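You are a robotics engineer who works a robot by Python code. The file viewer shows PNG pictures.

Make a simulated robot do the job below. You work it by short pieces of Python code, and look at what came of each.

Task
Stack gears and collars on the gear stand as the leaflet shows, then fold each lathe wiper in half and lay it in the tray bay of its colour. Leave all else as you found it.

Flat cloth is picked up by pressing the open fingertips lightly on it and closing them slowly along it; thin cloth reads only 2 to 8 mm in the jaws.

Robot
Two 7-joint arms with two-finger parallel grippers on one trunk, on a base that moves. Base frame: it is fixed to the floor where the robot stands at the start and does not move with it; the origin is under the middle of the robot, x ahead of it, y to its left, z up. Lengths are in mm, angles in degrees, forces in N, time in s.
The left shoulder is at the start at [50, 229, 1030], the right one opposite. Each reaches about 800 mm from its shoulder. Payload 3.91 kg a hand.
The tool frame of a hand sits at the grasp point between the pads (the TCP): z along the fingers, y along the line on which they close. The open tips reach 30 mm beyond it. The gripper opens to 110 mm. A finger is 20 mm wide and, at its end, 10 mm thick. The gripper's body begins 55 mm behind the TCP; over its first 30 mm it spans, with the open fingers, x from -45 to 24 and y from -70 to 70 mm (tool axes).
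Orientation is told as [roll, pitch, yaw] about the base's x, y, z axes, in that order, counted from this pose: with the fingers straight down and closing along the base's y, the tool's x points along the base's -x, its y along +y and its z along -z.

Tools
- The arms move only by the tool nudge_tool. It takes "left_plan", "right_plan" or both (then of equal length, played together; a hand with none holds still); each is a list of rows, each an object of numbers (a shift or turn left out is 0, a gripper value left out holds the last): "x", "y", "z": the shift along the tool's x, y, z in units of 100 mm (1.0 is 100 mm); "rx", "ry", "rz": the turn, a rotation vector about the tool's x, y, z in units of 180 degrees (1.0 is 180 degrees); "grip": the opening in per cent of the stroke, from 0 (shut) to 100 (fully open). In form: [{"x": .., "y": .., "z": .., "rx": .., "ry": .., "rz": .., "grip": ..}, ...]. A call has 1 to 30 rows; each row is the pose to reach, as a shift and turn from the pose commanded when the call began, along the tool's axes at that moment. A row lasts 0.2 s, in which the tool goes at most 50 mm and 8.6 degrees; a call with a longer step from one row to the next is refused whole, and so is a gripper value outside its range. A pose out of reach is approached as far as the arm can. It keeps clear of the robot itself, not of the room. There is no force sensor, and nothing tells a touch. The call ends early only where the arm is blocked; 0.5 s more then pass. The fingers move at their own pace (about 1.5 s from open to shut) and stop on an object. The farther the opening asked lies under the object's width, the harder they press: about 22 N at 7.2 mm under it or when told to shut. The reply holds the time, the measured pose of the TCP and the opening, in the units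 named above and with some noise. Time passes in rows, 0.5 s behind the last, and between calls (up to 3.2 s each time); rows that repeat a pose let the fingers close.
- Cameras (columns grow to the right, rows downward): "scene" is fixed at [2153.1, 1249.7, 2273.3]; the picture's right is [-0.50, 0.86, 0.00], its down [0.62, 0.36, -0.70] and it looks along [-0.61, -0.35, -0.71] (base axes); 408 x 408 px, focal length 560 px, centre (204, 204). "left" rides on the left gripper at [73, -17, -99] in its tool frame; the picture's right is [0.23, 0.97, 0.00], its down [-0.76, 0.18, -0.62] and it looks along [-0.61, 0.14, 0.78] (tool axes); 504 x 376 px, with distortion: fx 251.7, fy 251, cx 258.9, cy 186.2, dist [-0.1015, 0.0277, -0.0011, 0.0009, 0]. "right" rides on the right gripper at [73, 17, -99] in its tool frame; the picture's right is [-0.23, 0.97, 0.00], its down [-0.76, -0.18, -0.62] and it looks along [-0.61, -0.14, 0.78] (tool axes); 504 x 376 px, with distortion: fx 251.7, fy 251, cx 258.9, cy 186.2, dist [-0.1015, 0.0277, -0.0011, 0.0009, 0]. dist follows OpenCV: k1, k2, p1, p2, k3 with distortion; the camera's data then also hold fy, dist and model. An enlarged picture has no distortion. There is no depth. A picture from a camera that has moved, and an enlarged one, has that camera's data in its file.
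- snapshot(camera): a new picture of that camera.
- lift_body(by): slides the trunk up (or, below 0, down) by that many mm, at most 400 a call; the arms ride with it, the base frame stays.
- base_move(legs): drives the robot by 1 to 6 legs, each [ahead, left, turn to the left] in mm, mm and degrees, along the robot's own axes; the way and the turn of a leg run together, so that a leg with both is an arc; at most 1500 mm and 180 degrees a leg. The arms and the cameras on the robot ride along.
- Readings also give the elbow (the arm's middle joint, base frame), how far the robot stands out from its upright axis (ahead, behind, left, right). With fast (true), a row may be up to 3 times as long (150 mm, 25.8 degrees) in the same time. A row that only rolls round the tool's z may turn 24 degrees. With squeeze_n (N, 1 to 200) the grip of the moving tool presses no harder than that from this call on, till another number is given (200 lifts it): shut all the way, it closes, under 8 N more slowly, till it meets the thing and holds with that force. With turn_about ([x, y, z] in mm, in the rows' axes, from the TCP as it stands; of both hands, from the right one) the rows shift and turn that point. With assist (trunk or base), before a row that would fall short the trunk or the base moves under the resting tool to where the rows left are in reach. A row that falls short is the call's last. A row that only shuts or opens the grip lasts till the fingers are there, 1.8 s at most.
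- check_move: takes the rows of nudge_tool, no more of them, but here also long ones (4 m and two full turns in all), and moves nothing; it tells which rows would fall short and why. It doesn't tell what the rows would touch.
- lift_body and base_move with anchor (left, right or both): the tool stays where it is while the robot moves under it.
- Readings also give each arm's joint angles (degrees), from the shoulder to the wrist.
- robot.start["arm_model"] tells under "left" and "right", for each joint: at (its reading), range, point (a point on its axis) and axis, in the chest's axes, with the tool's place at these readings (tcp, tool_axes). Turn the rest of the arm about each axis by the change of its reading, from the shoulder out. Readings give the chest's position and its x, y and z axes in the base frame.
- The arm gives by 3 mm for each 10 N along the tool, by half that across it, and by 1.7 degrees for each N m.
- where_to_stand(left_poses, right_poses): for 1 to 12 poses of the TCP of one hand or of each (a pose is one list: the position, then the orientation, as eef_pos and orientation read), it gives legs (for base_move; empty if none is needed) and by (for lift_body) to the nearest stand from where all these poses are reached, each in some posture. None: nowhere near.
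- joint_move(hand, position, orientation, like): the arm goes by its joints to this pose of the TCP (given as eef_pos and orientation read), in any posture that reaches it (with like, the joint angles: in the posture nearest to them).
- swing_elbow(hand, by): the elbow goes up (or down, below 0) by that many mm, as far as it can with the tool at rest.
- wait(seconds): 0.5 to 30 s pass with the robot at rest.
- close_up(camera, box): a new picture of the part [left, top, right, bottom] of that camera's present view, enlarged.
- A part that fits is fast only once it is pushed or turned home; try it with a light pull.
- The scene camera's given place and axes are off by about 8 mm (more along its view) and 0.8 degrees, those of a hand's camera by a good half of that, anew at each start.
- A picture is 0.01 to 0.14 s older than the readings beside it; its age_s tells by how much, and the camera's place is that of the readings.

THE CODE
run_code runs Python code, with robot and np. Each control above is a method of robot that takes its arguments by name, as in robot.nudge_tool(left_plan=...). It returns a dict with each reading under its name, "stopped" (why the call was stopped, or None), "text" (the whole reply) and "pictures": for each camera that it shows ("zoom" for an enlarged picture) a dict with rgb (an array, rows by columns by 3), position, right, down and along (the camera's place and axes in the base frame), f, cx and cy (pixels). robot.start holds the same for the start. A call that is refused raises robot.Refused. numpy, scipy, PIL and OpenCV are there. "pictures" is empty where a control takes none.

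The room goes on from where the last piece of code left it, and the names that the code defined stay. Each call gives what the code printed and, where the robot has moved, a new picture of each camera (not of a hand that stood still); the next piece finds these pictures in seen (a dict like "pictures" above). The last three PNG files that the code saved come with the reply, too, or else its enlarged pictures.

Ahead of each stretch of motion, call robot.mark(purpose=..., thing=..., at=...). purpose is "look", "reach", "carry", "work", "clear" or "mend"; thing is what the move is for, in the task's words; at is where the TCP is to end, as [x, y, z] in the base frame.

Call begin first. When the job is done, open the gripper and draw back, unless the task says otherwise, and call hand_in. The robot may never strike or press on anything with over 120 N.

Request:
begin()

```text
The code runs in /workdir/runs/start0.
time_s: 0.0
left_eef_pos: [531.6, 136.4, 1019.7]
left_orientation: [-0.1, 0.0, 0.0]
left_gripper_width: 109.8
left_joint angles: [110.8, 24.0, -90.5, 69.6, -74.7, 103.9, -132.5]
left_elbow: [322.2, 337.5, 1132.3]
right_eef_pos: [494.1, -236.4, 1033.4]
right_orientation: [0.1, 0.0, 0.1]
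right_gripper_width: 109.9
right_joint angles: [103.2, 40.4, -74.2, 82.8, -82.3, 115.2, -134.4]
right_elbow: [290.2, -416.6, 1091.8]
trunk travel left (down, up): [-250.0, 253.0]
robot x, y, heading: [2.1, -0.8, 0.2]
stands out: [581.0, 295.0, 400.0, 485.0]
chest position: [-0.5, -0.7, 1031.4]
chest axes: [[1.0, 0.0, 0.0], [0.0, 1.0, 0.0], [0.0, 0.0, 1.0]]
at 0 s; pictures: scene, right, left
```

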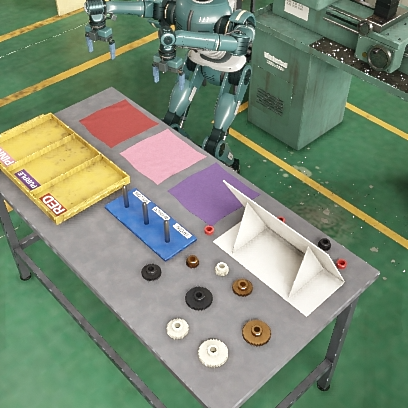

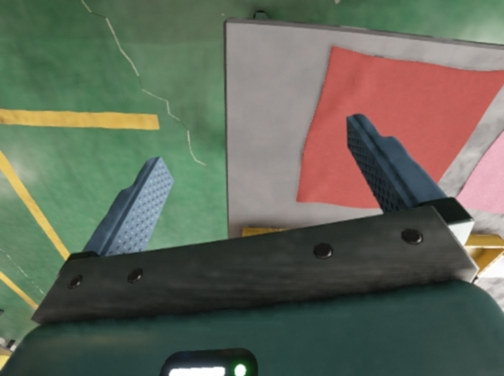

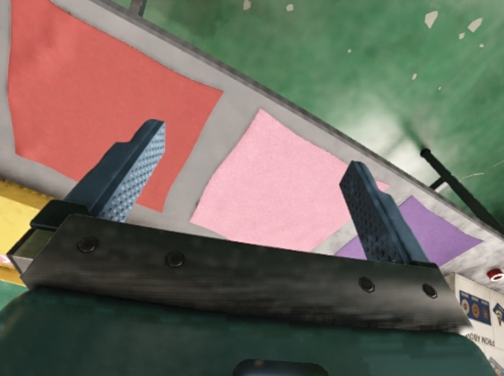

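```python
import json
s=robot.start
print(s.keys())
for k,v in s.items():
    if k not in('pictures',): print(k,v)
for c,p in s['pictures'].items():
    print(c,{k:(v if k!='rgb' else v.shape) for k,v in p.items()})
from PIL import Image
def save(p,name,scale=1):
    im=Image.fromarray(p['rgb'] if isinstance(p,dict) else p)
    if scale!=1: im=im.resize((int(im.width*scale),int(im.height*scale)),Image.LANCZOS)
    im.save(name)
def zoom(cam,box,name=None):
    r=robot.close_up(camera=cam,box=box)
    p=r['pictures']['zoom']
    if name: save(p,name)
    return p
z1=zoom('scene',[130,170,370,410],'z1.png')
z2=zoom('scene',[0,70,240,310],'z2.png')
z3=zoom('left',[424,240,504,360],'z3.png')
print({k:(v if k!='rgb' else v.shape) for k,v in z1.items()})
```

```text
dict_keys(['stopped', 'text', 'time_s', 'left_eef_pos', 'left_orientation', 'left_gripper_width', 'left_joint angles', 'left_elbow', 'right_eef_pos', 'right_orientation', 'right_gripper_width', 'right_joint angles', 'right_elbow', 'trunk travel left (down, up)', 'robot x, y, heading', 'stands out', 'chest position', 'chest axes', 'pictures', 'arm_model'])
stopped None
text time_s: 0.0
left_eef_pos: [531.6, 136.4, 1019.7]
left_orientation: [-0.1, 0.0, 0.0]
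left_gripper_width: 109.8
left_joint angles: [110.8, 24.0, -90.5, 69.6, -74.7, 103.9, -132.5]
left_elbow: [322.2, 337.5, 1132.3]
right_eef_pos: [494.1, -236.4, 1033.4]
right_orientation: [0.1, 0.0, 0.1]
right_gripper_width: 109.9
right_joint angles: [103.2, 40.4, -74.2, 82.8, -82.3, 115.2, -134.4]
right_elbow: [290.2, -416.6, 1091.8]
trunk travel left (down, up): [-250.0, 253.0]
robot x, y, heading: [2.1, -0.8, 0.2]
stands out: [581.0, 295.0, 400.0, 485.0]
chest position: [-0.5, -0.7, 1031.4]
chest axes: [[1.0, 0.0, 0.0], [0.0, 1.0, 0.0], [0.0, 0.0, 1.0]]
time_s 0.0
left_eef_pos [531.6, 136.4, 1019.7]
left_orientation [-0.1, 0.0, 0.0]
left_gripper_width 109.8
left_joint angles [110.8, 24.0, -90.5, 69.6, -74.7, 103.9, -132.5]
left_elbow [322.2, 337.5, 1132.3]
right_eef_pos [494.1, -236.4, 1033.4]
right_orientation [0.1, 0.0, 0.1]
right_gripper_width 109.9
right_joint angles [103.2, 40.4, -74.2, 82.8, -82.3, 115.2, -134.4]
right_elbow [290.2, -416.6, 1091.8]
trunk travel left (down, up) [-250.0, 253.0]
robot x, y, heading [2.1, -0.8, 0.2]
stands out [581.0, 295.0, 400.0, 485.0]
chest position [-0.5, -0.7, 1031.4]
chest axes [[1.0, 0.0, 0.0], [0.0, 1.0, 0.0], [0.0, 0.0, 1.0]]
arm_model {'left': {'at': [110.77, 23.99, -90.52, 69.62, -74.68, 103.88, -132.54], 'range': [[-66.0, 170.0], [-23.0, 147.0], [-147.0, 147.0], [2.0, 144.0], [-164.0, 164.0], [-115.0, 115.0], [-172.0, 172.0]], 'point': [[50.0, 164.6, 0.0], [50.0, 229.0, 0.0], [129.4, 266.8, 30.1], [322.5, 336.8, 103.2], [398.9, 282.1, 131.3], [532.9, 136.3, 180.3], [532.9, 136.3, 125.3]], 'axis': [[0.0, -1.0, 0.0], [-0.3547, 0.0, 0.935], [-0.8542, -0.4066, -0.324], [0.3512, 0.0083, -0.9363], [-0.6569, 0.7148, -0.2401], [0.7363, 0.6767, 0.0001], [-0.0001, 0.0, 1.0]], 'slides': [False, False, False, False, False, False, False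], 'tcp': [532.9, 136.3, -9.7], 'tool_axes': [[-1.0, -0.0008, -0.0001], [-0.0008, 1.0, 0.0], [0.0001, 0.0, -1.0]]}, 'right': {'at': [103.2, 40.36, -74.24, 82.81, -82.27, 115.16, -134.38], 'range': [[-66.0, 170.0], [-23.0, 147.0], [-147.0, 147.0], [2.0, 144.0], [-164.0, 164.0], [-115.0, 115.0], [-172.0, 172.0]], 'point': [[50.0, -164.6, 0.0], [50.0, -229.0, 0.0], [119.0, -289.2, 16.2], [290.9, -415.1, 62.1], [365.0, -367.7, 105.3], [494.2, -235.9, 192.1], [494.2, -235.8, 137.1]], 'axis': [[0.0, -1.0, 0.0], [0.2283, 0.0, -0.9736], [0.7418, -0.6477, 0.1739], [-0.391, -0.207, 0.8968], [0.6334, 0.6464, 0.4253], [-0.7143, 0.6998, 0.0001], [0.0001, 0.0002, -1.0]], 'slides': [False, False, False, False, False, False, False], 'tcp': [494.3, -235.8, 2.1], 'tool_axes': [[-1.0, 0.0006, -0.0001], [0.0006, 1.0, 0.0002], [0.0001, 0.0002, -1.0]]}}
scene {'position': array([2153.1, 1249.7, 2273.3]), 'right': array([-0.503 ,  0.8643,  0.    ]), 'down': array([ 0.6164,  0.3587, -0.701 ]), 'along': array([-0.6059, -0.3526, -0.7131]), 'f': 560.5, 'cx': 204.0, 'cy': 204.0, 'age_s': 0.083, 'rgb': (408, 408, 3)}
right {'position': array([ 419.8, -219.2, 1130.6]), 'right': array([2.269e-01, 9.739e-01, 7.000e-04]), 'down': array([ 0.7623, -0.1779,  0.6223]), 'along': array([ 0.6062, -0.1407, -0.7827]), 'f': 251.7, 'cx': 258.9, 'cy': 186.2, 'fy': 251.0, 'dist': array([-0.1015,  0.0277, -0.0011,  0.0009,  0.    ]), 'model': 'radial', 'age_s': 0.095, 'rgb': (376, 504, 3)}
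left {'position': array([ 457.8,  118.9, 1118.6]), 'right': array([-0.2287,  0.9735,  0.    ]), 'down': array([0.7613, 0.1787, 0.6233]), 'along': array([ 0.6067,  0.1426, -0.782 ]), 'f': 251.7, 'cx': 258.9, 'cy': 186.2, 'fy': 251.0, 'dist': array([-0.1015,  0.0277, -0.0011,  0.0009,  0.    ]), 'model': 'radial', 'age_s': 0.088, 'rgb': (376, 504, 3)}
Traceback (most recent call last):
  File "code1", line 19, in <module>
    z1=zoom('scene',[130,170,370,410],'z1.png')
  File "code1", line 15, in zoom
    r=robot.close_up(camera=cam,box=box)
Refused: 410 is not a number from 0 to 408
at 0 s; pictures: none, as the robot has not moved
```

```python
z1=zoom('scene',[130,168,370,408],'z1.png')
z2=zoom('scene',[0,70,240,310],'z2.png')
z3=zoom('left',[424,240,504,360],'z3.png')
print({k:(v if k!='rgb' else v.shape) for k,v in z1.items()})
```

```text
{'position': array([2153.1, 1249.7, 2273.3]), 'right': array([-0.503 ,  0.8643,  0.    ]), 'down': array([ 0.6164,  0.3587, -0.701 ]), 'along': array([-0.6059, -0.3526, -0.7131]), 'f': 952.8, 'cx': 125.8, 'cy': 61.2, 'age_s': 0.083, 'rgb': (408, 408, 3)}
at 0 s; pictures: z1.png, z2.png, z3.png
```

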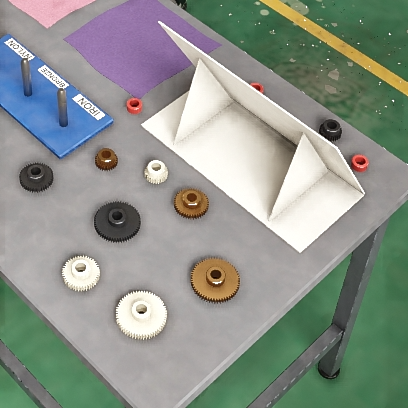

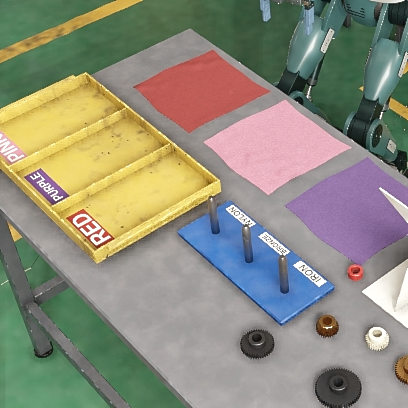

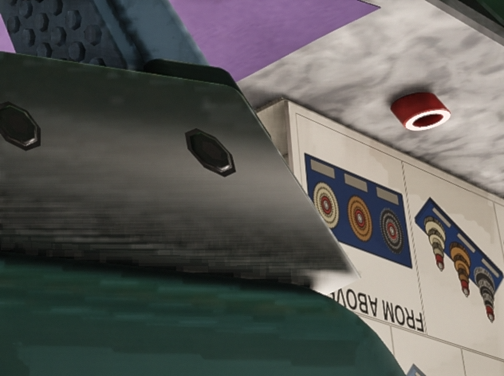

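```python
import cv2
from scipy.spatial.transform import Rotation as Rot
np.set_printoptions(precision=1,suppress=True,linewidth=160)
def ray(p,u,v):
    fy=p.get('fy',p['f'])
    if 'dist' in p and p['dist'] is not None:
        K=np.array([[p['f'],0,p['cx']],[0,fy,p['cy']],[0,0,1.]])
        xy=cv2.undistortPointsIter(np.array([[[u,v]]],float),K,np.array(p['dist'],float),None,None,(cv2.TERM_CRITERIA_COUNT|cv2.TERM_CRITERIA_EPS,50,1e-9))[0,0]
    else: xy=[(u-p['cx'])/p['f'],(v-p['cy'])/fy]
    d=np.array(p['right'])*xy[0]+np.array(p['down'])*xy[1]+np.array(p['along'])
    return np.array(p['position'],float),d/np.linalg.norm(d)
def onz(p,u,v,z):
    o,d=ray(p,u,v); return o+d*(z-o[2])/d[2]
def proj(p,X):
    X=np.atleast_2d(np.array(X,float))-p['position']
    c=np.stack([X@p['right'],X@p['down'],X@p['along']],1)
    x=c[:,0]/c[:,2];y=c[:,1]/c[:,2]
    if 'dist' in p and p['dist'] is not None:
        k1,k2,p1,p2,k3=p['dist'];r2=x*x+y*y;k=1+k1*r2+k2*r2*r2+k3*r2**3
        x,y=x*k+2*p1*x*y+p2*(r2+2*x*x),y*k+p1*(r2+2*y*y)+2*p2*x*y
    return np.stack([x*p['f']+p['cx'],y*p.get('fy',p['f'])+p['cy']],1)
def tri(obs):
    A=np.zeros((3,3));b=np.zeros(3);rs=[]
    for p,u,v in obs:
        o,d=ray(p,u,v);M=np.eye(3)-np.outer(d,d);A+=M;b+=M@o;rs.append((o,M))
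    X=np.linalg.solve(A,b)
    return X,[round(float(np.linalg.norm(M@(X-o))),1) for o,M in rs]
P=s['pictures'];S0=P['scene'];L0=P['left'];R0=P['right']
print(tri([(L0,224,92),(R0,504,70)]))
print('red near-left',tri([(L0,224,92),(z2,270,91)]))
print('red far-left',tri([(L0,163,213),(z2,189,132)]))
print('red far-right',tri([(L0,15,153),(R0,297,201),(z2,134,86)]))
print('red far-right',tri([(L0,15,153),(R0,297,201)]))
print('red near-right',tri([(R0,332,46),(z2,212,50)]))
print('pink near-right',tri([(L0,260,108),(z2,286,99)]))
print('pink far-right',tri([(L0,190,220),(z2,204,142)]))
print('table corner',tri([(R0,226,20),(z2,191,28)]))
save(L0,'a.png',2);save(R0,'b.png',2);save(S0,'c.png',2.5)
```

```text
(array([571.8,  98.2, 777.6]), [2.6, 2.6])
red near-left (array([569.5, 100.2, 789.6]), [1.7, 1.7])
red far-left (array([808.2,  23.8, 795.4]), [2.3, 2.3])
red far-right (array([ 729.1, -216.2,  793.4]), [4.2, 4.6, 7.5])
red far-right (array([ 732.7, -220.8,  792.6]), [1.5, 1.5])
red near-right (array([ 489.7, -139.7,  781.5]), [1.9, 1.9])
pink near-right (array([578.8, 152.3, 790.6]), [3.6, 3.6])
pink far-right (array([817.5,  73.8, 792.3]), [3.1, 3.1])
table corner (array([ 430.7, -258.8,  777.8]), [5.4, 5.4])
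at 0 s; pictures: a.png, b.png, c.png
```

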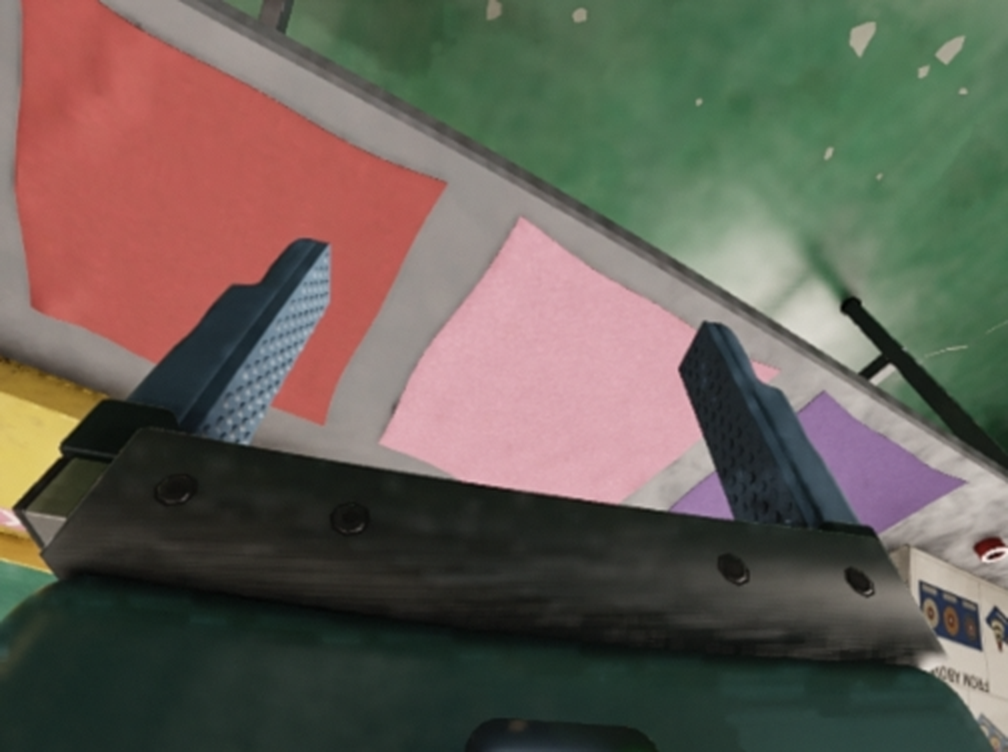

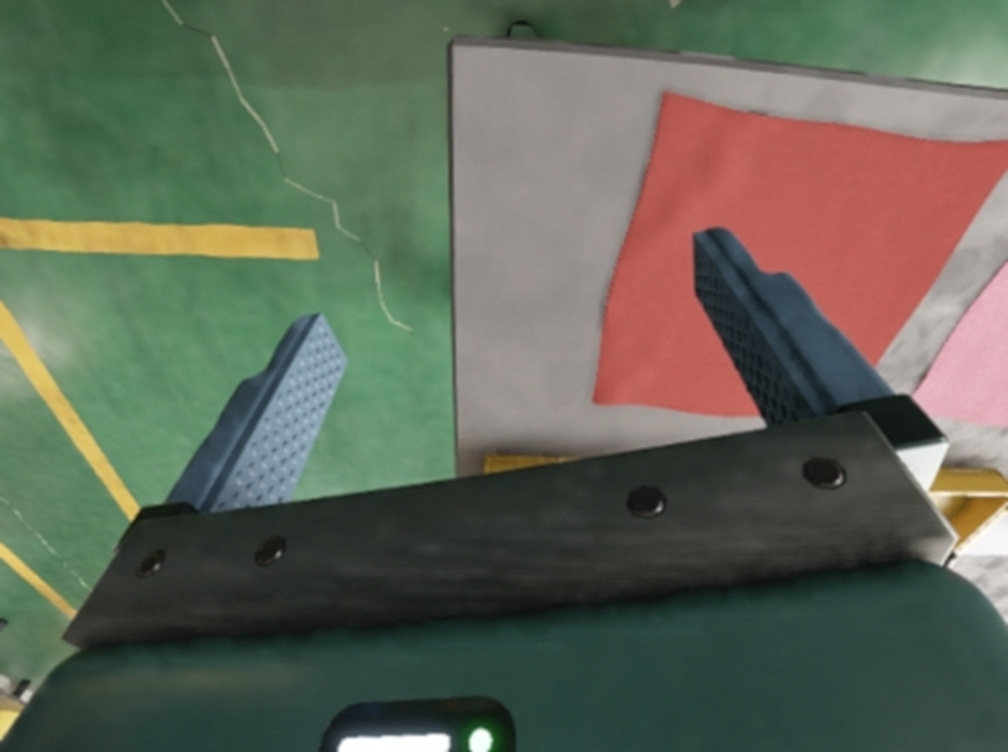

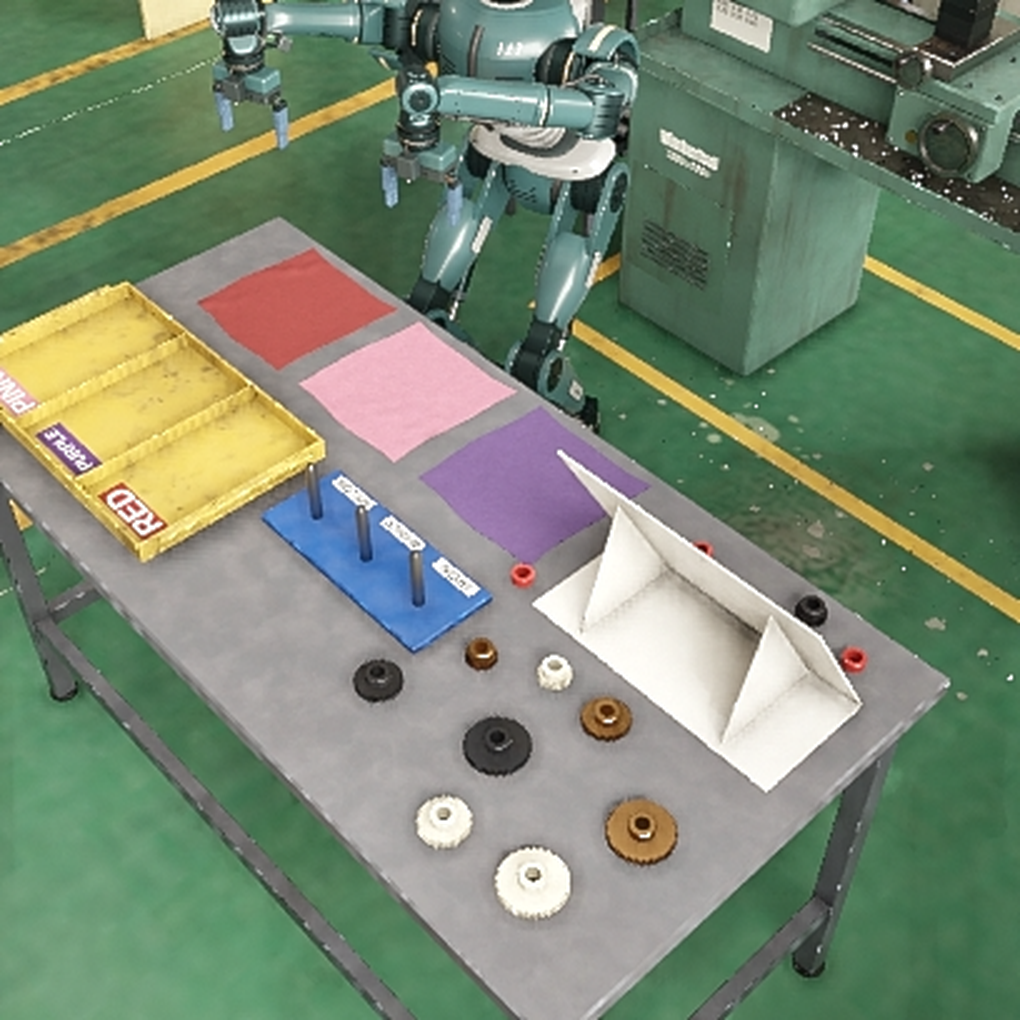

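```python
def mosaic(n=102,box=(0,68,408,408)):
    tiles=[]
    for y in list(range(box[1],box[3]-n,n-6))+[box[3]-n]:
        for x in list(range(box[0],box[2]-n,n-6))+[box[2]-n]:
            tiles.append(zoom('scene',[x,y,x+n,y+n]))
    return tiles
def topview(pics,x0,x1,y0,y1,z,res=1.0,grid=100,frame=None):
    # image: up = +x, left = +y
    xs=np.arange(x1,x0,-res);ys=np.arange(y1,y0,-res)
    XX,YY=np.meshgrid(xs,ys,indexing='ij')
    Pn=np.stack([XX.ravel(),YY.ravel(),np.full(XX.size,z)],1)
    if frame is not None: Pn=frame(Pn)
    out=np.zeros(XX.shape+(3,),np.uint8)
    for p in pics:
        uv=proj(p,Pn).reshape(XX.shape+(2,)).astype(np.float32)
        h,w=p['rgb'].shape[:2]
        dep=((Pn-p['position'])@p['along']).reshape(XX.shape)
        m=(uv[...,0]>1)&(uv[...,0]<w-1)&(uv[...,1]>1)&(uv[...,1]<h-1)&(dep>0)
        im=cv2.remap(p['rgb'],uv[...,0]-.5,uv[...,1]-.5,cv2.INTER_CUBIC)
        out[m]=im[m]
    if grid:
        for x in np.arange(np.ceil(x0/grid)*grid,x1,grid):
            r=int((x1-x)/res);cv2.line(out,(0,r),(out.shape[1],r),(0,255,255),1) if False else None
            cv2.putText(out,str(int(x)),(2,r+4),0,0.4,(0,255,255),1)
            for y in np.arange(np.ceil(y0/grid)*grid,y1,grid):
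                c=int((y1-y)/res);cv2.drawMarker(out,(c,r),(0,255,255),0,7,1)
        for y in np.arange(np.ceil(y0/grid)*grid,y1,grid):
            c=int((y1-y)/res);cv2.putText(out,str(int(y)),(c-12,12),0,0.4,(0,255,255),1)
    return out
T0=mosaic()
print(len(T0))
tv=topview(T0,350,1700,-600,1350,785,res=1.5)
save(tv,'tv.png')
```

```text
20
at 0 s; pictures: tv.png
```

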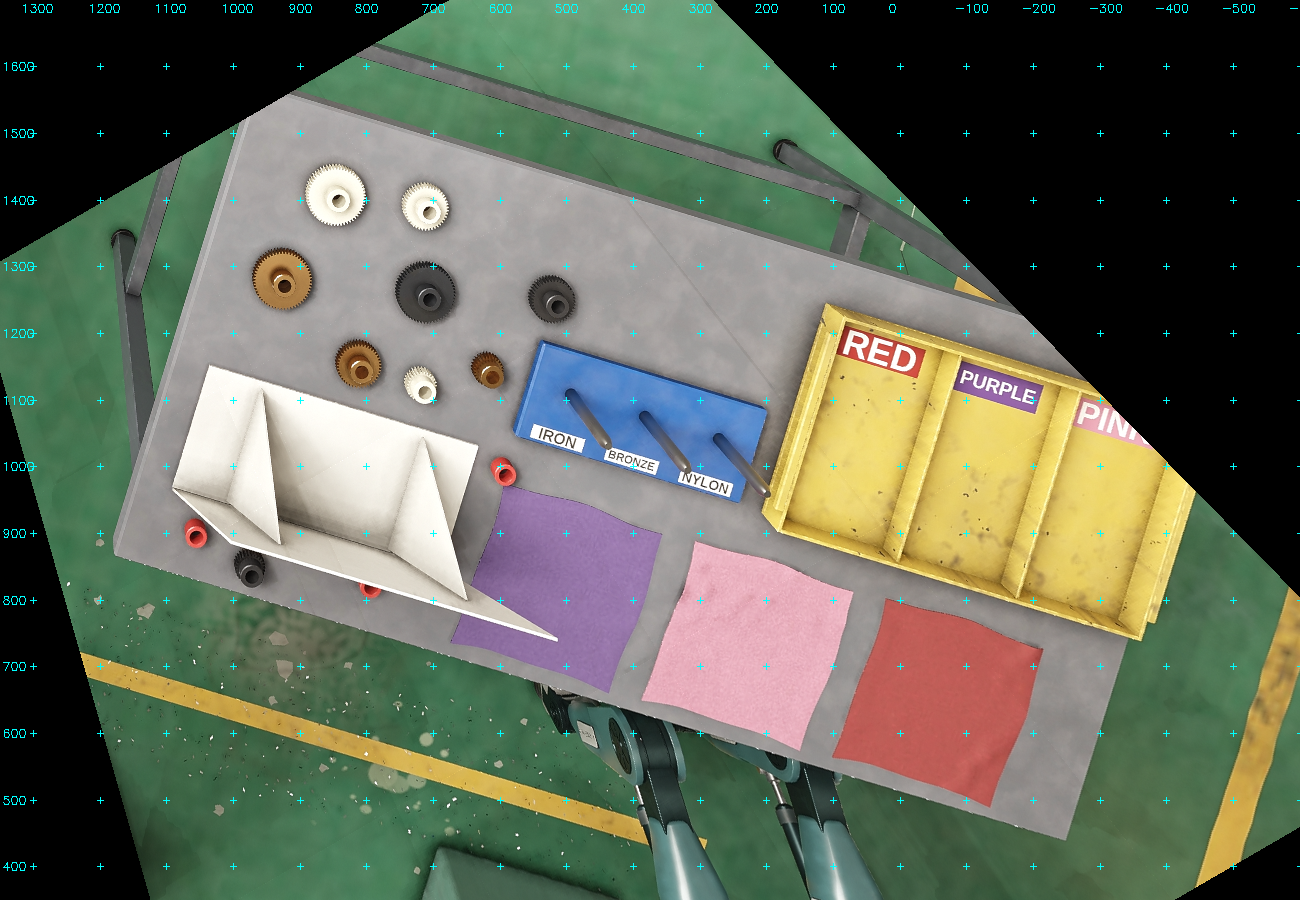

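```python
za=zoom('scene',[120,0,300,180],'za.png');save(za,'za.png',2)
fl=topview([S0],-900,2200,-1200,2200,0,res=3.5,grid=200)
save(fl,'fl.png')
TH=-16.55
c_,s_=np.cos(np.radians(TH)),np.sin(np.radians(TH))
U=np.array([c_,s_,0]);V=np.array([-s_,c_,0]);Z=np.array([0,0,1.])
def W(u,v,z): return U*u+V*v+Z*z
def UV(p): p=np.array(p,float);return np.stack([p@U,p@V,p[...,2]],-1)
for nm,p in [('peg',W(922,670,900)),('peglow',W(922,670,810)),('farnylon',W(1131,1079,805)),('bigbronze',W(965,1255,805)),('collar',W(566,1272,800))]:
    for pitch in (0,-30):
        r=robot.where_to_stand(left_poses=[list(p)+[0,pitch,TH]])
        print(nm,pitch,{k:v for k,v in r.items() if k not in('pictures',)})
```

```text
peg 0 {'stopped': None, 'text': 'legs: [[375.0, 300.0, 0.0], [0.0, 0.0, -60.0]]\nby: 0.0', 'legs': [[375.0, 300.0, 0.0], [0.0, 0.0, -60.0]], 'by': 0.0}
peg -30 {'stopped': None, 'text': 'legs: [[375.0, 150.0, 0.0], [0.0, 0.0, -30.0]]\nby: 0.0', 'legs': [[375.0, 150.0, 0.0], [0.0, 0.0, -30.0]], 'by': 0.0}
peglow 0 {'stopped': None, 'text': 'legs: [[450.0, 375.0, 0.0], [0.0, 0.0, -30.0]]\nby: 0.0', 'legs': [[450.0, 375.0, 0.0], [0.0, 0.0, -30.0]], 'by': 0.0}
peglow -30 {'stopped': None, 'text': 'legs: [[375.0, 150.0, 0.0], [0.0, 0.0, -30.0]]\nby: 0.0', 'legs': [[375.0, 150.0, 0.0], [0.0, 0.0, -30.0]], 'by': 0.0}
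farnylon 0 {'stopped': None, 'text': 'legs: None\nby: None', 'legs': None, 'by': None}
farnylon -30 {'stopped': None, 'text': 'legs: [[525.0, 750.0, 0.0], [0.0, 0.0, -60.0]]\nby: 0.0', 'legs': [[525.0, 750.0, 0.0], [0.0, 0.0, -60.0]], 'by': 0.0}
bigbronze 0 {'stopped': None, 'text': 'legs: [[600.0, 900.0, 0.0], [0.0, 0.0, -30.0]]\nby: 0.0', 'legs': [[600.0, 900.0, 0.0], [0.0, 0.0, -30.0]], 'by': 0.0}
bigbronze -30 {'stopped': None, 'text': 'legs: [[600.0, 750.0, 0.0], [0.0, 0.0, -15.0]]\nby: 0.0', 'legs': [[600.0, 750.0, 0.0], [0.0, 0.0, -15.0]], 'by': 0.0}
collar 0 {'stopped': None, 'text': 'legs: [[450.0, 600.0, 0.0]]\nby: 0.0', 'legs': [[450.0, 600.0, 0.0]], 'by': 0.0}
collar -30 {'stopped': None, 'text': 'legs: [[450.0, 525.0, 0.0]]\nby: 0.0', 'legs': [[450.0, 525.0, 0.0]], 'by': 0.0}
at 0 s; pictures: scene, za.png, fl.png
```

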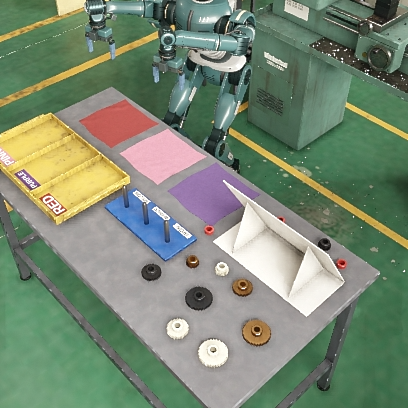

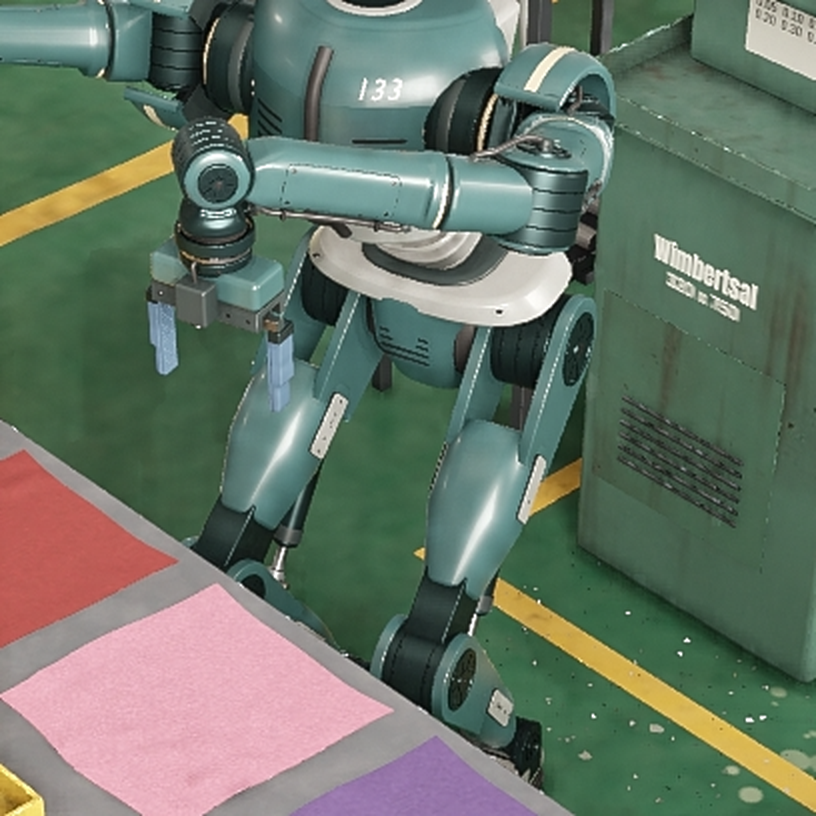

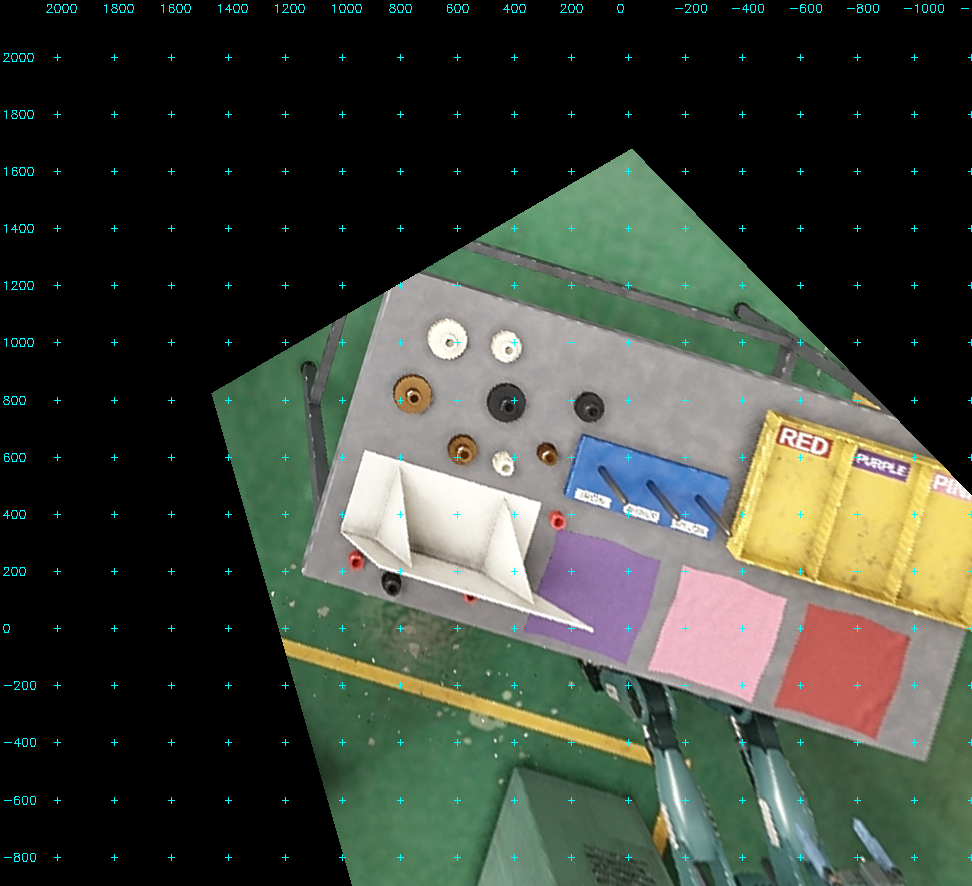

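```python
def onplane(p,u,v,n,d):
    o,r=ray(p,u,v); return o+r*(d-o@n)/(r@n)
zl=zoom('scene',[200,165,360,325]);save(zl,'zl.png',2)
for nm,px in [('base far right',(533,603)),('base far left',(767,790)),('base near left',(860,704)),('table near left',(948,683)),('table near right',(278,216))]:
    print(nm,UV(onz(S0,px[0]/2.5,px[1]/2.5,785)))
print('top right',UV(onplane(S0,558/2.5,452/2.5,V,901)))
print('top left',UV(onplane(S0,825/2.5,638/2.5,V,1324)))
print('bottom right',UV(onz(z3,287,100,785)))
print('collar',UV(tri([(z3,427,118),(S0,703/2.5,549/2.5)])[0]))
for nm,px in [('legNL',(808,972)),('legFR',(62,695)),('cab',(750,375))]:
    print(nm,UV(onz(S0,px[0]/2.5,px[1]/2.5,0)))
for p in [W(1131,1079,805),W(922,556,900)]:
    print(robot.where_to_stand(right_poses=[list(p)+[0,0,TH+180]])['text'])
```

```text
base far right [806.9 900.5 785. ]
base far left [ 807.3 1320.9  785. ]
base near left [ 615.5 1319.8  785. ]
table near left [ 502.4 1378.9  785. ]
table near right [ 492.3 -116.1  785. ]
top right [ 767.4  901.  1049. ]
top left [ 763.  1324.  1048.3]
bottom right [634.1 953.1 785. ]
collar [ 575.2 1011.4  814.1]
legNL [ 566.4 1345.1    0. ]
legFR [1191.6  -54.1    0. ]
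cab [-588.7  250.3    0. ]
legs: None
by: None
legs: [[450.0, 525.0, 0.0], [0.0, 0.0, 15.0]]
by: 0.0
at 0 s; pictures: scene, zl.png
```

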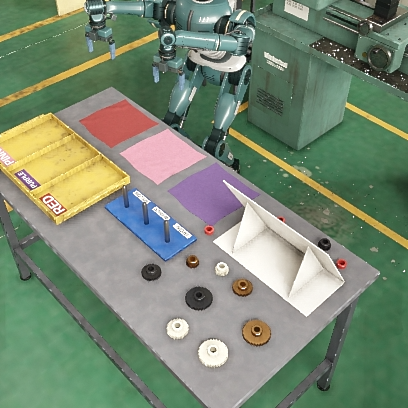

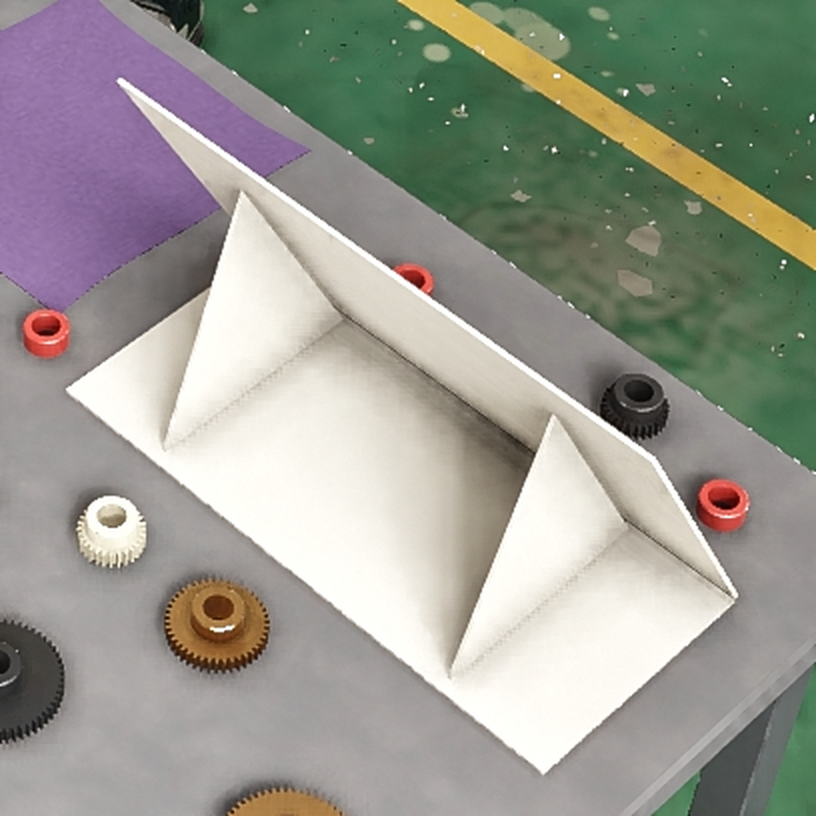

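```python
last=dict(s)
def upd(r):
    global last
    last={**last,**{k:v for k,v in r.items() if k!='pictures'}}
    return r
def brief(r=None):
    r=r or last
    for h in('left','right'):
        if h+'_eef_pos' in r: print(h,'uvz',UV(r[h+'_eef_pos']),'ori',r[h+'_orientation'],'w',r[h+'_gripper_width'],'q',r[h+'_joint angles'],'elb',UV(r[h+'_elbow']))
    b=r['robot x, y, heading'];print('base uv',UV([b[0],b[1],0])[:2],'hd',round(b[2]-TH,1),'chest z',r['chest position'][2],'t',r['time_s'],'stopped',r['stopped'])
def leg(frm,to):
    # frm,to: (u,v,heading in table frame) -> constant twist leg
    th=np.radians(to[2]-frm[2]);a=np.radians(frm[2])+th/2
    d=np.array(to[:2],float)-np.array(frm[:2],float)
    k=1 if abs(th)<1e-6 else (th/2)/np.sin(th/2)
    return [float(k*(np.cos(a)*d[0]+np.sin(a)*d[1])),float(k*(-np.sin(a)*d[0]+np.cos(a)*d[1])),float(np.degrees(th))]
def basepose():
    b=last['robot x, y, heading'];p=UV([b[0],b[1],0]);return (p[0],p[1],b[2]-TH)
robot.mark(purpose='look',thing='leaflet',at=list(W(492,1066,1260)))
r=upd(robot.lift_body(by=240));brief()
lg=leg(basepose(),(-40,930,0));print(lg)
r=upd(robot.base_move(legs=[lg]));brief();print(r['pictures'].keys())
```

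```text
left uvz [ 471.8  281.9 1258.3] ori [-0.1, 0.0, 0.1] w 109.8 q [110.7, 24.1, -90.6, 69.7, -74.7, 103.8, -132.5] elb [ 215.   416.5 1371.5]
right uvz [ 541.4  -85.5 1271.3] ori [0.1, 0.0, 0.0] w 109.9 q [103.3, 40.5, -74.6, 83.0, -82.1, 114.9, -134.3] elb [ 396.1 -316.8 1331.7]
base uv [ 2.2 -0.2] hd 16.8 chest z 1270.7 t 3.6 stopped None
[94.02437453334313, 929.7089395985774, -16.75]
left uvz [ 494.1 1059.1 1259.8] ori [0.0, 0.0, -16.8] w 109.8 q [110.8, 24.0, -90.5, 69.6, -74.7, 103.9, -132.5] elb [ 285.  1259.7 1372. ]
right uvz [ 454.8  686.8 1272.1] ori [-0.1, 0.0, -16.8] w 109.9 q [103.4, 40.4, -74.5, 82.9, -82.1, 115.0, -134.4] elb [ 249.6  509.3 1331.2]
base uv [-36.1 926.1] hd -0.1 chest z 1269.2 t 12.1 stopped None
dict_keys([])
at 12 s; pictures: scene, right, left
```

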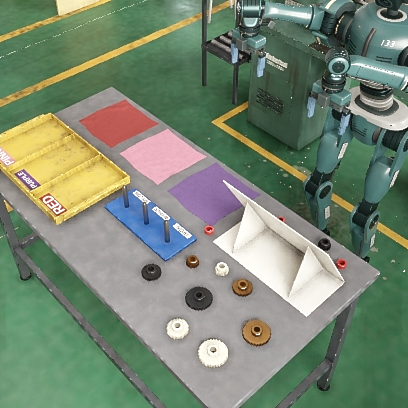

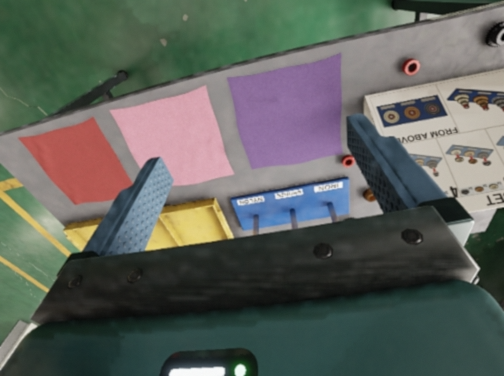

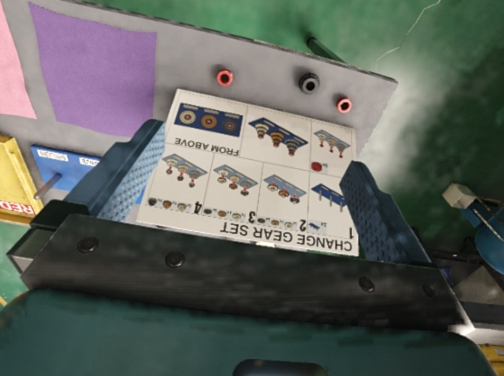

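```python
L1=seen['left'];R1=seen['right'];S1=seen['scene']
def tiles(cam,box,n=84,m=63):
    out=[]
    xs=list(range(box[0],box[2]-n,n-14))+[box[2]-n];ys=list(range(box[1],box[3]-m,m-12))+[box[3]-m]
    for y in ys:
        for x in xs: out.append(zoom(cam,[x,y,x+n,y+m]))
    return out
LT=tiles('left',(126,80,372,264))
print(len(LT),{k:(v if k!='rgb' else v.shape) for k,v in LT[0].items()})
def planeview(pics,O,A,B,w,h,res):
    a,b=np.meshgrid(np.arange(0,w,res),np.arange(0,h,res))
    Pn=O+a.ravel()[:,None]*A+b.ravel()[:,None]*B
    out=np.zeros(a.shape+(3,),np.uint8)
    for p in pics:
        uv=proj(p,Pn).reshape(a.shape+(2,)).astype(np.float32);hh,ww=p['rgb'].shape[:2]
        dep=((Pn-p['position'])@p['along']).reshape(a.shape)
        m=(uv[...,0]>1)&(uv[...,0]<ww-2)&(uv[...,1]>1)&(uv[...,1]<hh-2)&(dep>0)
        im=cv2.remap(p['rgb'],uv[...,0],uv[...,1],cv2.INTER_CUBIC);out[m]=im[m]
    return out
Bd=W(615,0,785)-W(765,0,1049);Bd/=np.linalg.norm(Bd)
lv=planeview([L1]+LT,W(765,1345,1049)-Bd*20,-V,Bd,470,340,0.33)
save(lv,'lv.png')
```

```text
16 {'position': array([ 700.4,  879. , 1359.5]), 'right': array([0.1, 1. , 0. ]), 'down': array([ 0.8, -0. ,  0.6]), 'along': array([ 0.6, -0. , -0.8]), 'f': 1401.0, 'cx': 776.3, 'cy': 619.1, 'age_s': 0.101, 'rgb': (376, 504, 3)}
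at 12 s; pictures: lv.png
```

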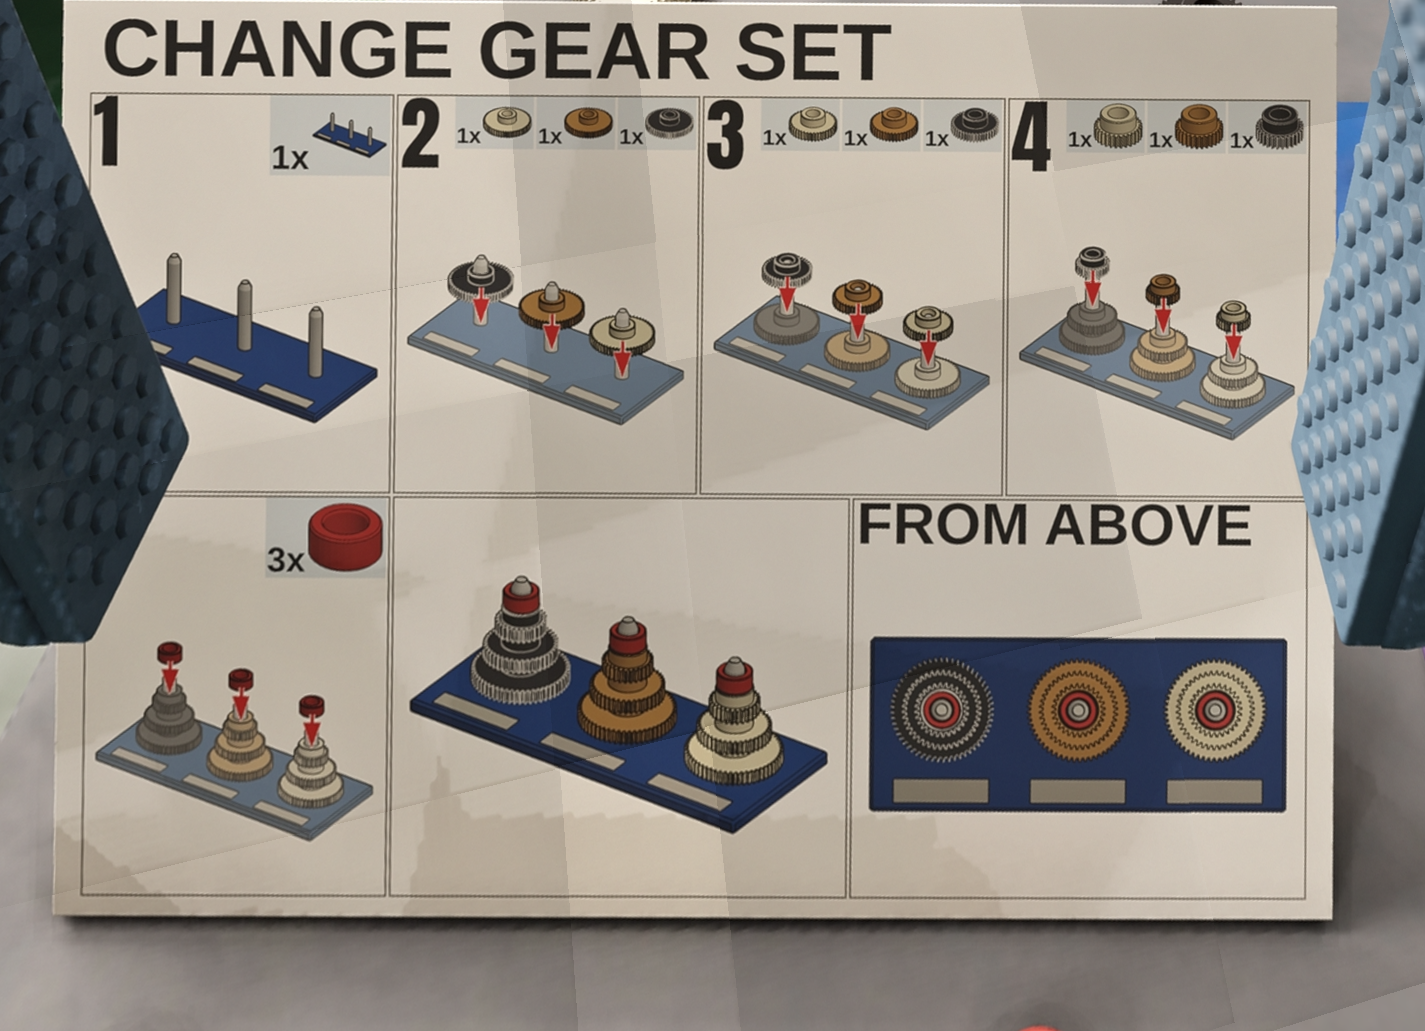

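```python
def tview(pics,u0,u1,v0,v1,z,res=1.0,grid=100):
    return topview(pics,u0,u1,v0,v1,z,res,grid,frame=lambda P:P[:,0:1]*U+P[:,1:2]*V+P[:,2:3]*Z)
def tview1(pics,u0,u1,v0,v1,z,res=1.0,grid=100):
    # with guard against distortion fold-back
    return tview(pics,u0,u1,v0,v1,z,res,grid)
zz=zoom('left',[344,0,504,376]);save(zz,'zz.png',2)
zz2=zoom('left',[404,150,504,376]);save(zz2,'zz2.png',2)
save(tview([R1,L1],-600,3000,-2000,3600,0,res=4,grid=200),'fl.png')
```

```text
at 12 s; pictures: zz.png, zz2.png, fl.png
```

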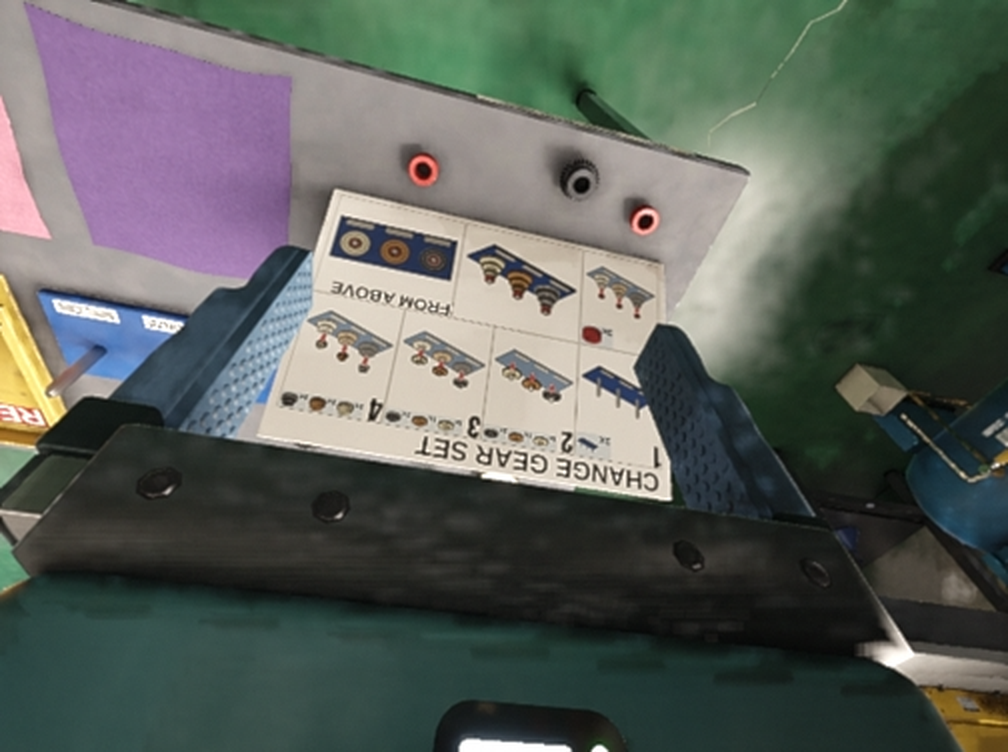

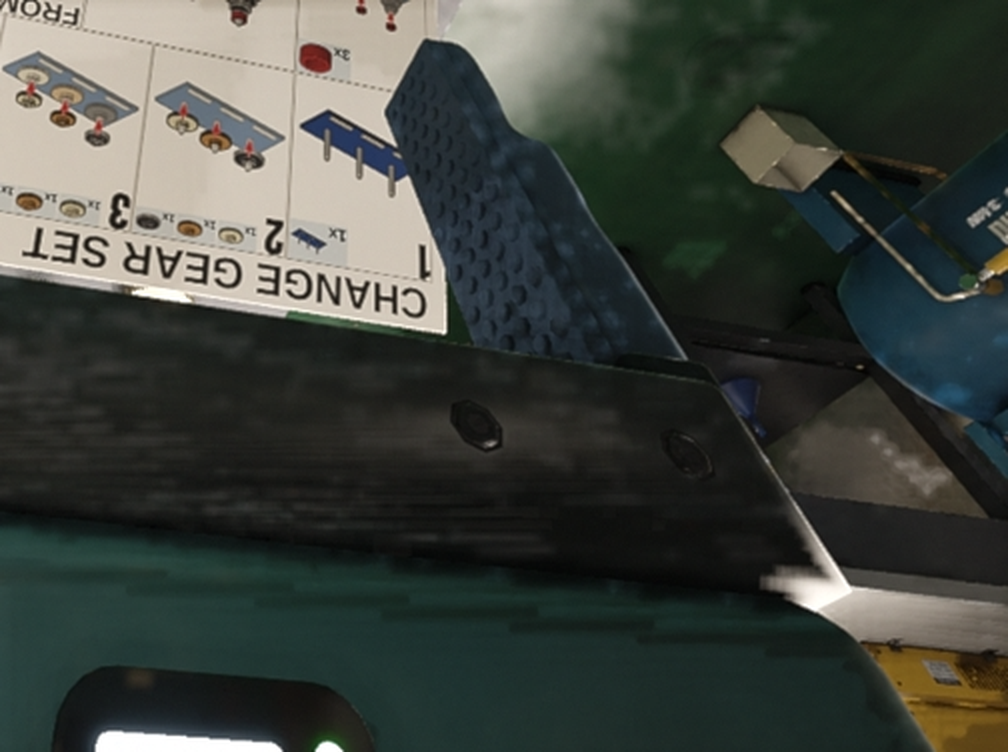

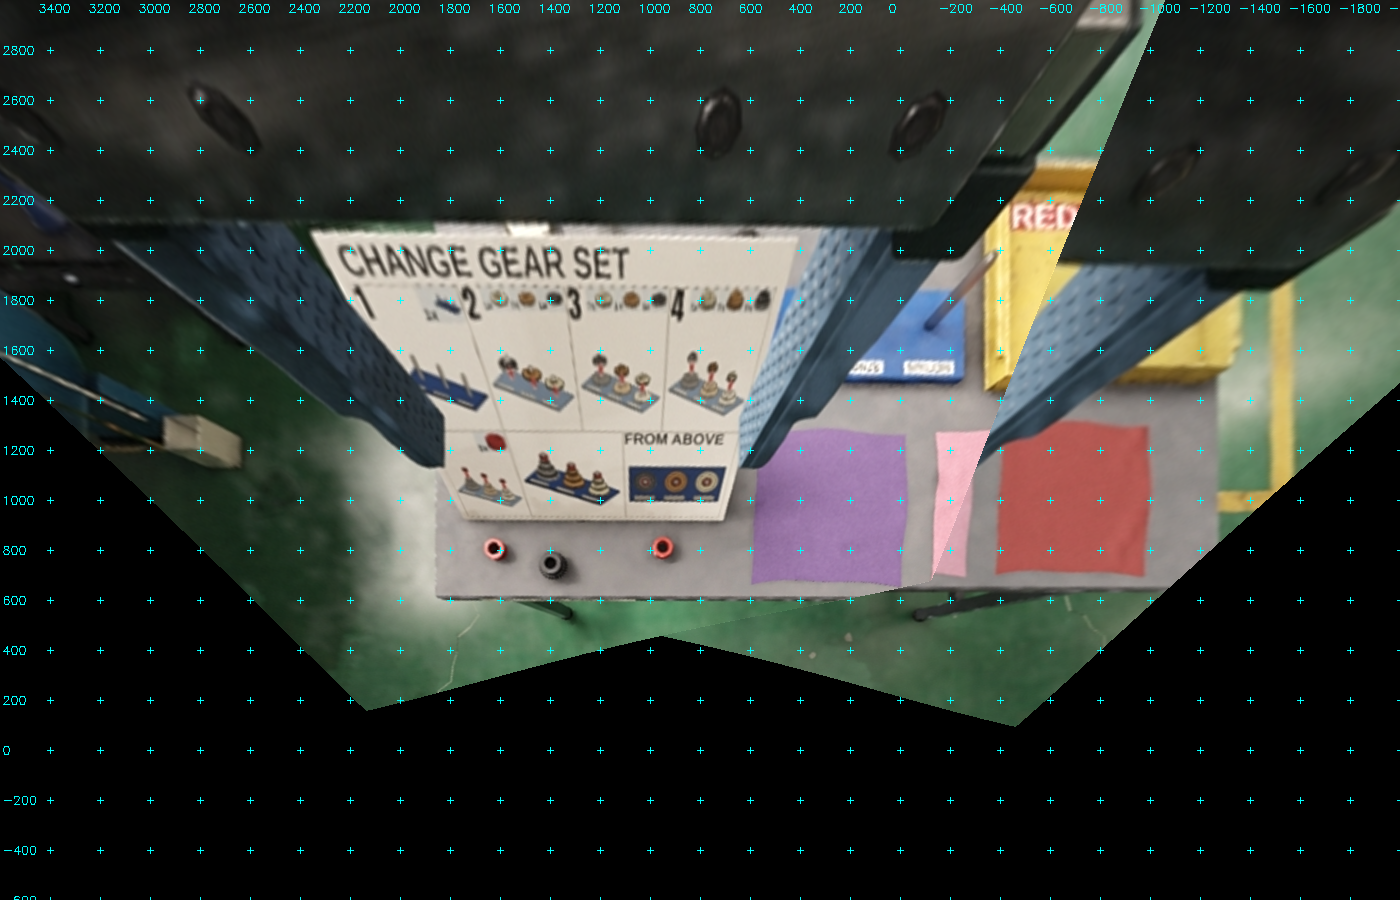

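```python
N1={}
N1['Lc1']=zoom('left',[182,46,266,109]);N1['Lc2']=zoom('left',[286,60,370,123]);N1['Rst']=zoom('right',[225,150,365,255])
N1['Rc']=zoom('right',[384,20,504,110])
save(N1['Lc2'],'a.png',1.5);save(N1['Rst'],'b.png',2)
robot.mark(purpose='reach',thing='large gears, round the table',at=list(W(950,1280,1270)))
pts=[basepose(),(120,1378,-10),(500,1770,-80),(1230,1770,-100)]
legs=[leg(a,b) for a,b in zip(pts[:-1],pts[1:])];print(np.array(legs))
r=upd(robot.base_move(legs=legs));brief()
```

```text
[[116.1 464.4  -9.9]
 [ -9.  581.4 -70. ]
 [  0.  733.7 -20. ]]
left uvz [1265.1 1212.1 1260.1] ori [-0.1, 0.0, -117.3] w 109.8 q [110.8, 24.0, -90.5, 69.6, -74.7, 103.9, -132.5] elb [1498.7 1381.1 1374.4]
right uvz [ 907.4 1320.  1272. ] ori [0.1, 0.0, -117.2] w 109.9 q [103.4, 40.4, -74.5, 82.9, -82.1, 115.0, -134.4] elb [ 767.1 1549.  1335.1]
base uv [1228.2 1761.1] hd -100.5 chest z 1270.9 t 28.2 stopped None
at 28 s; pictures: scene, right, left, a.png, b.png
```

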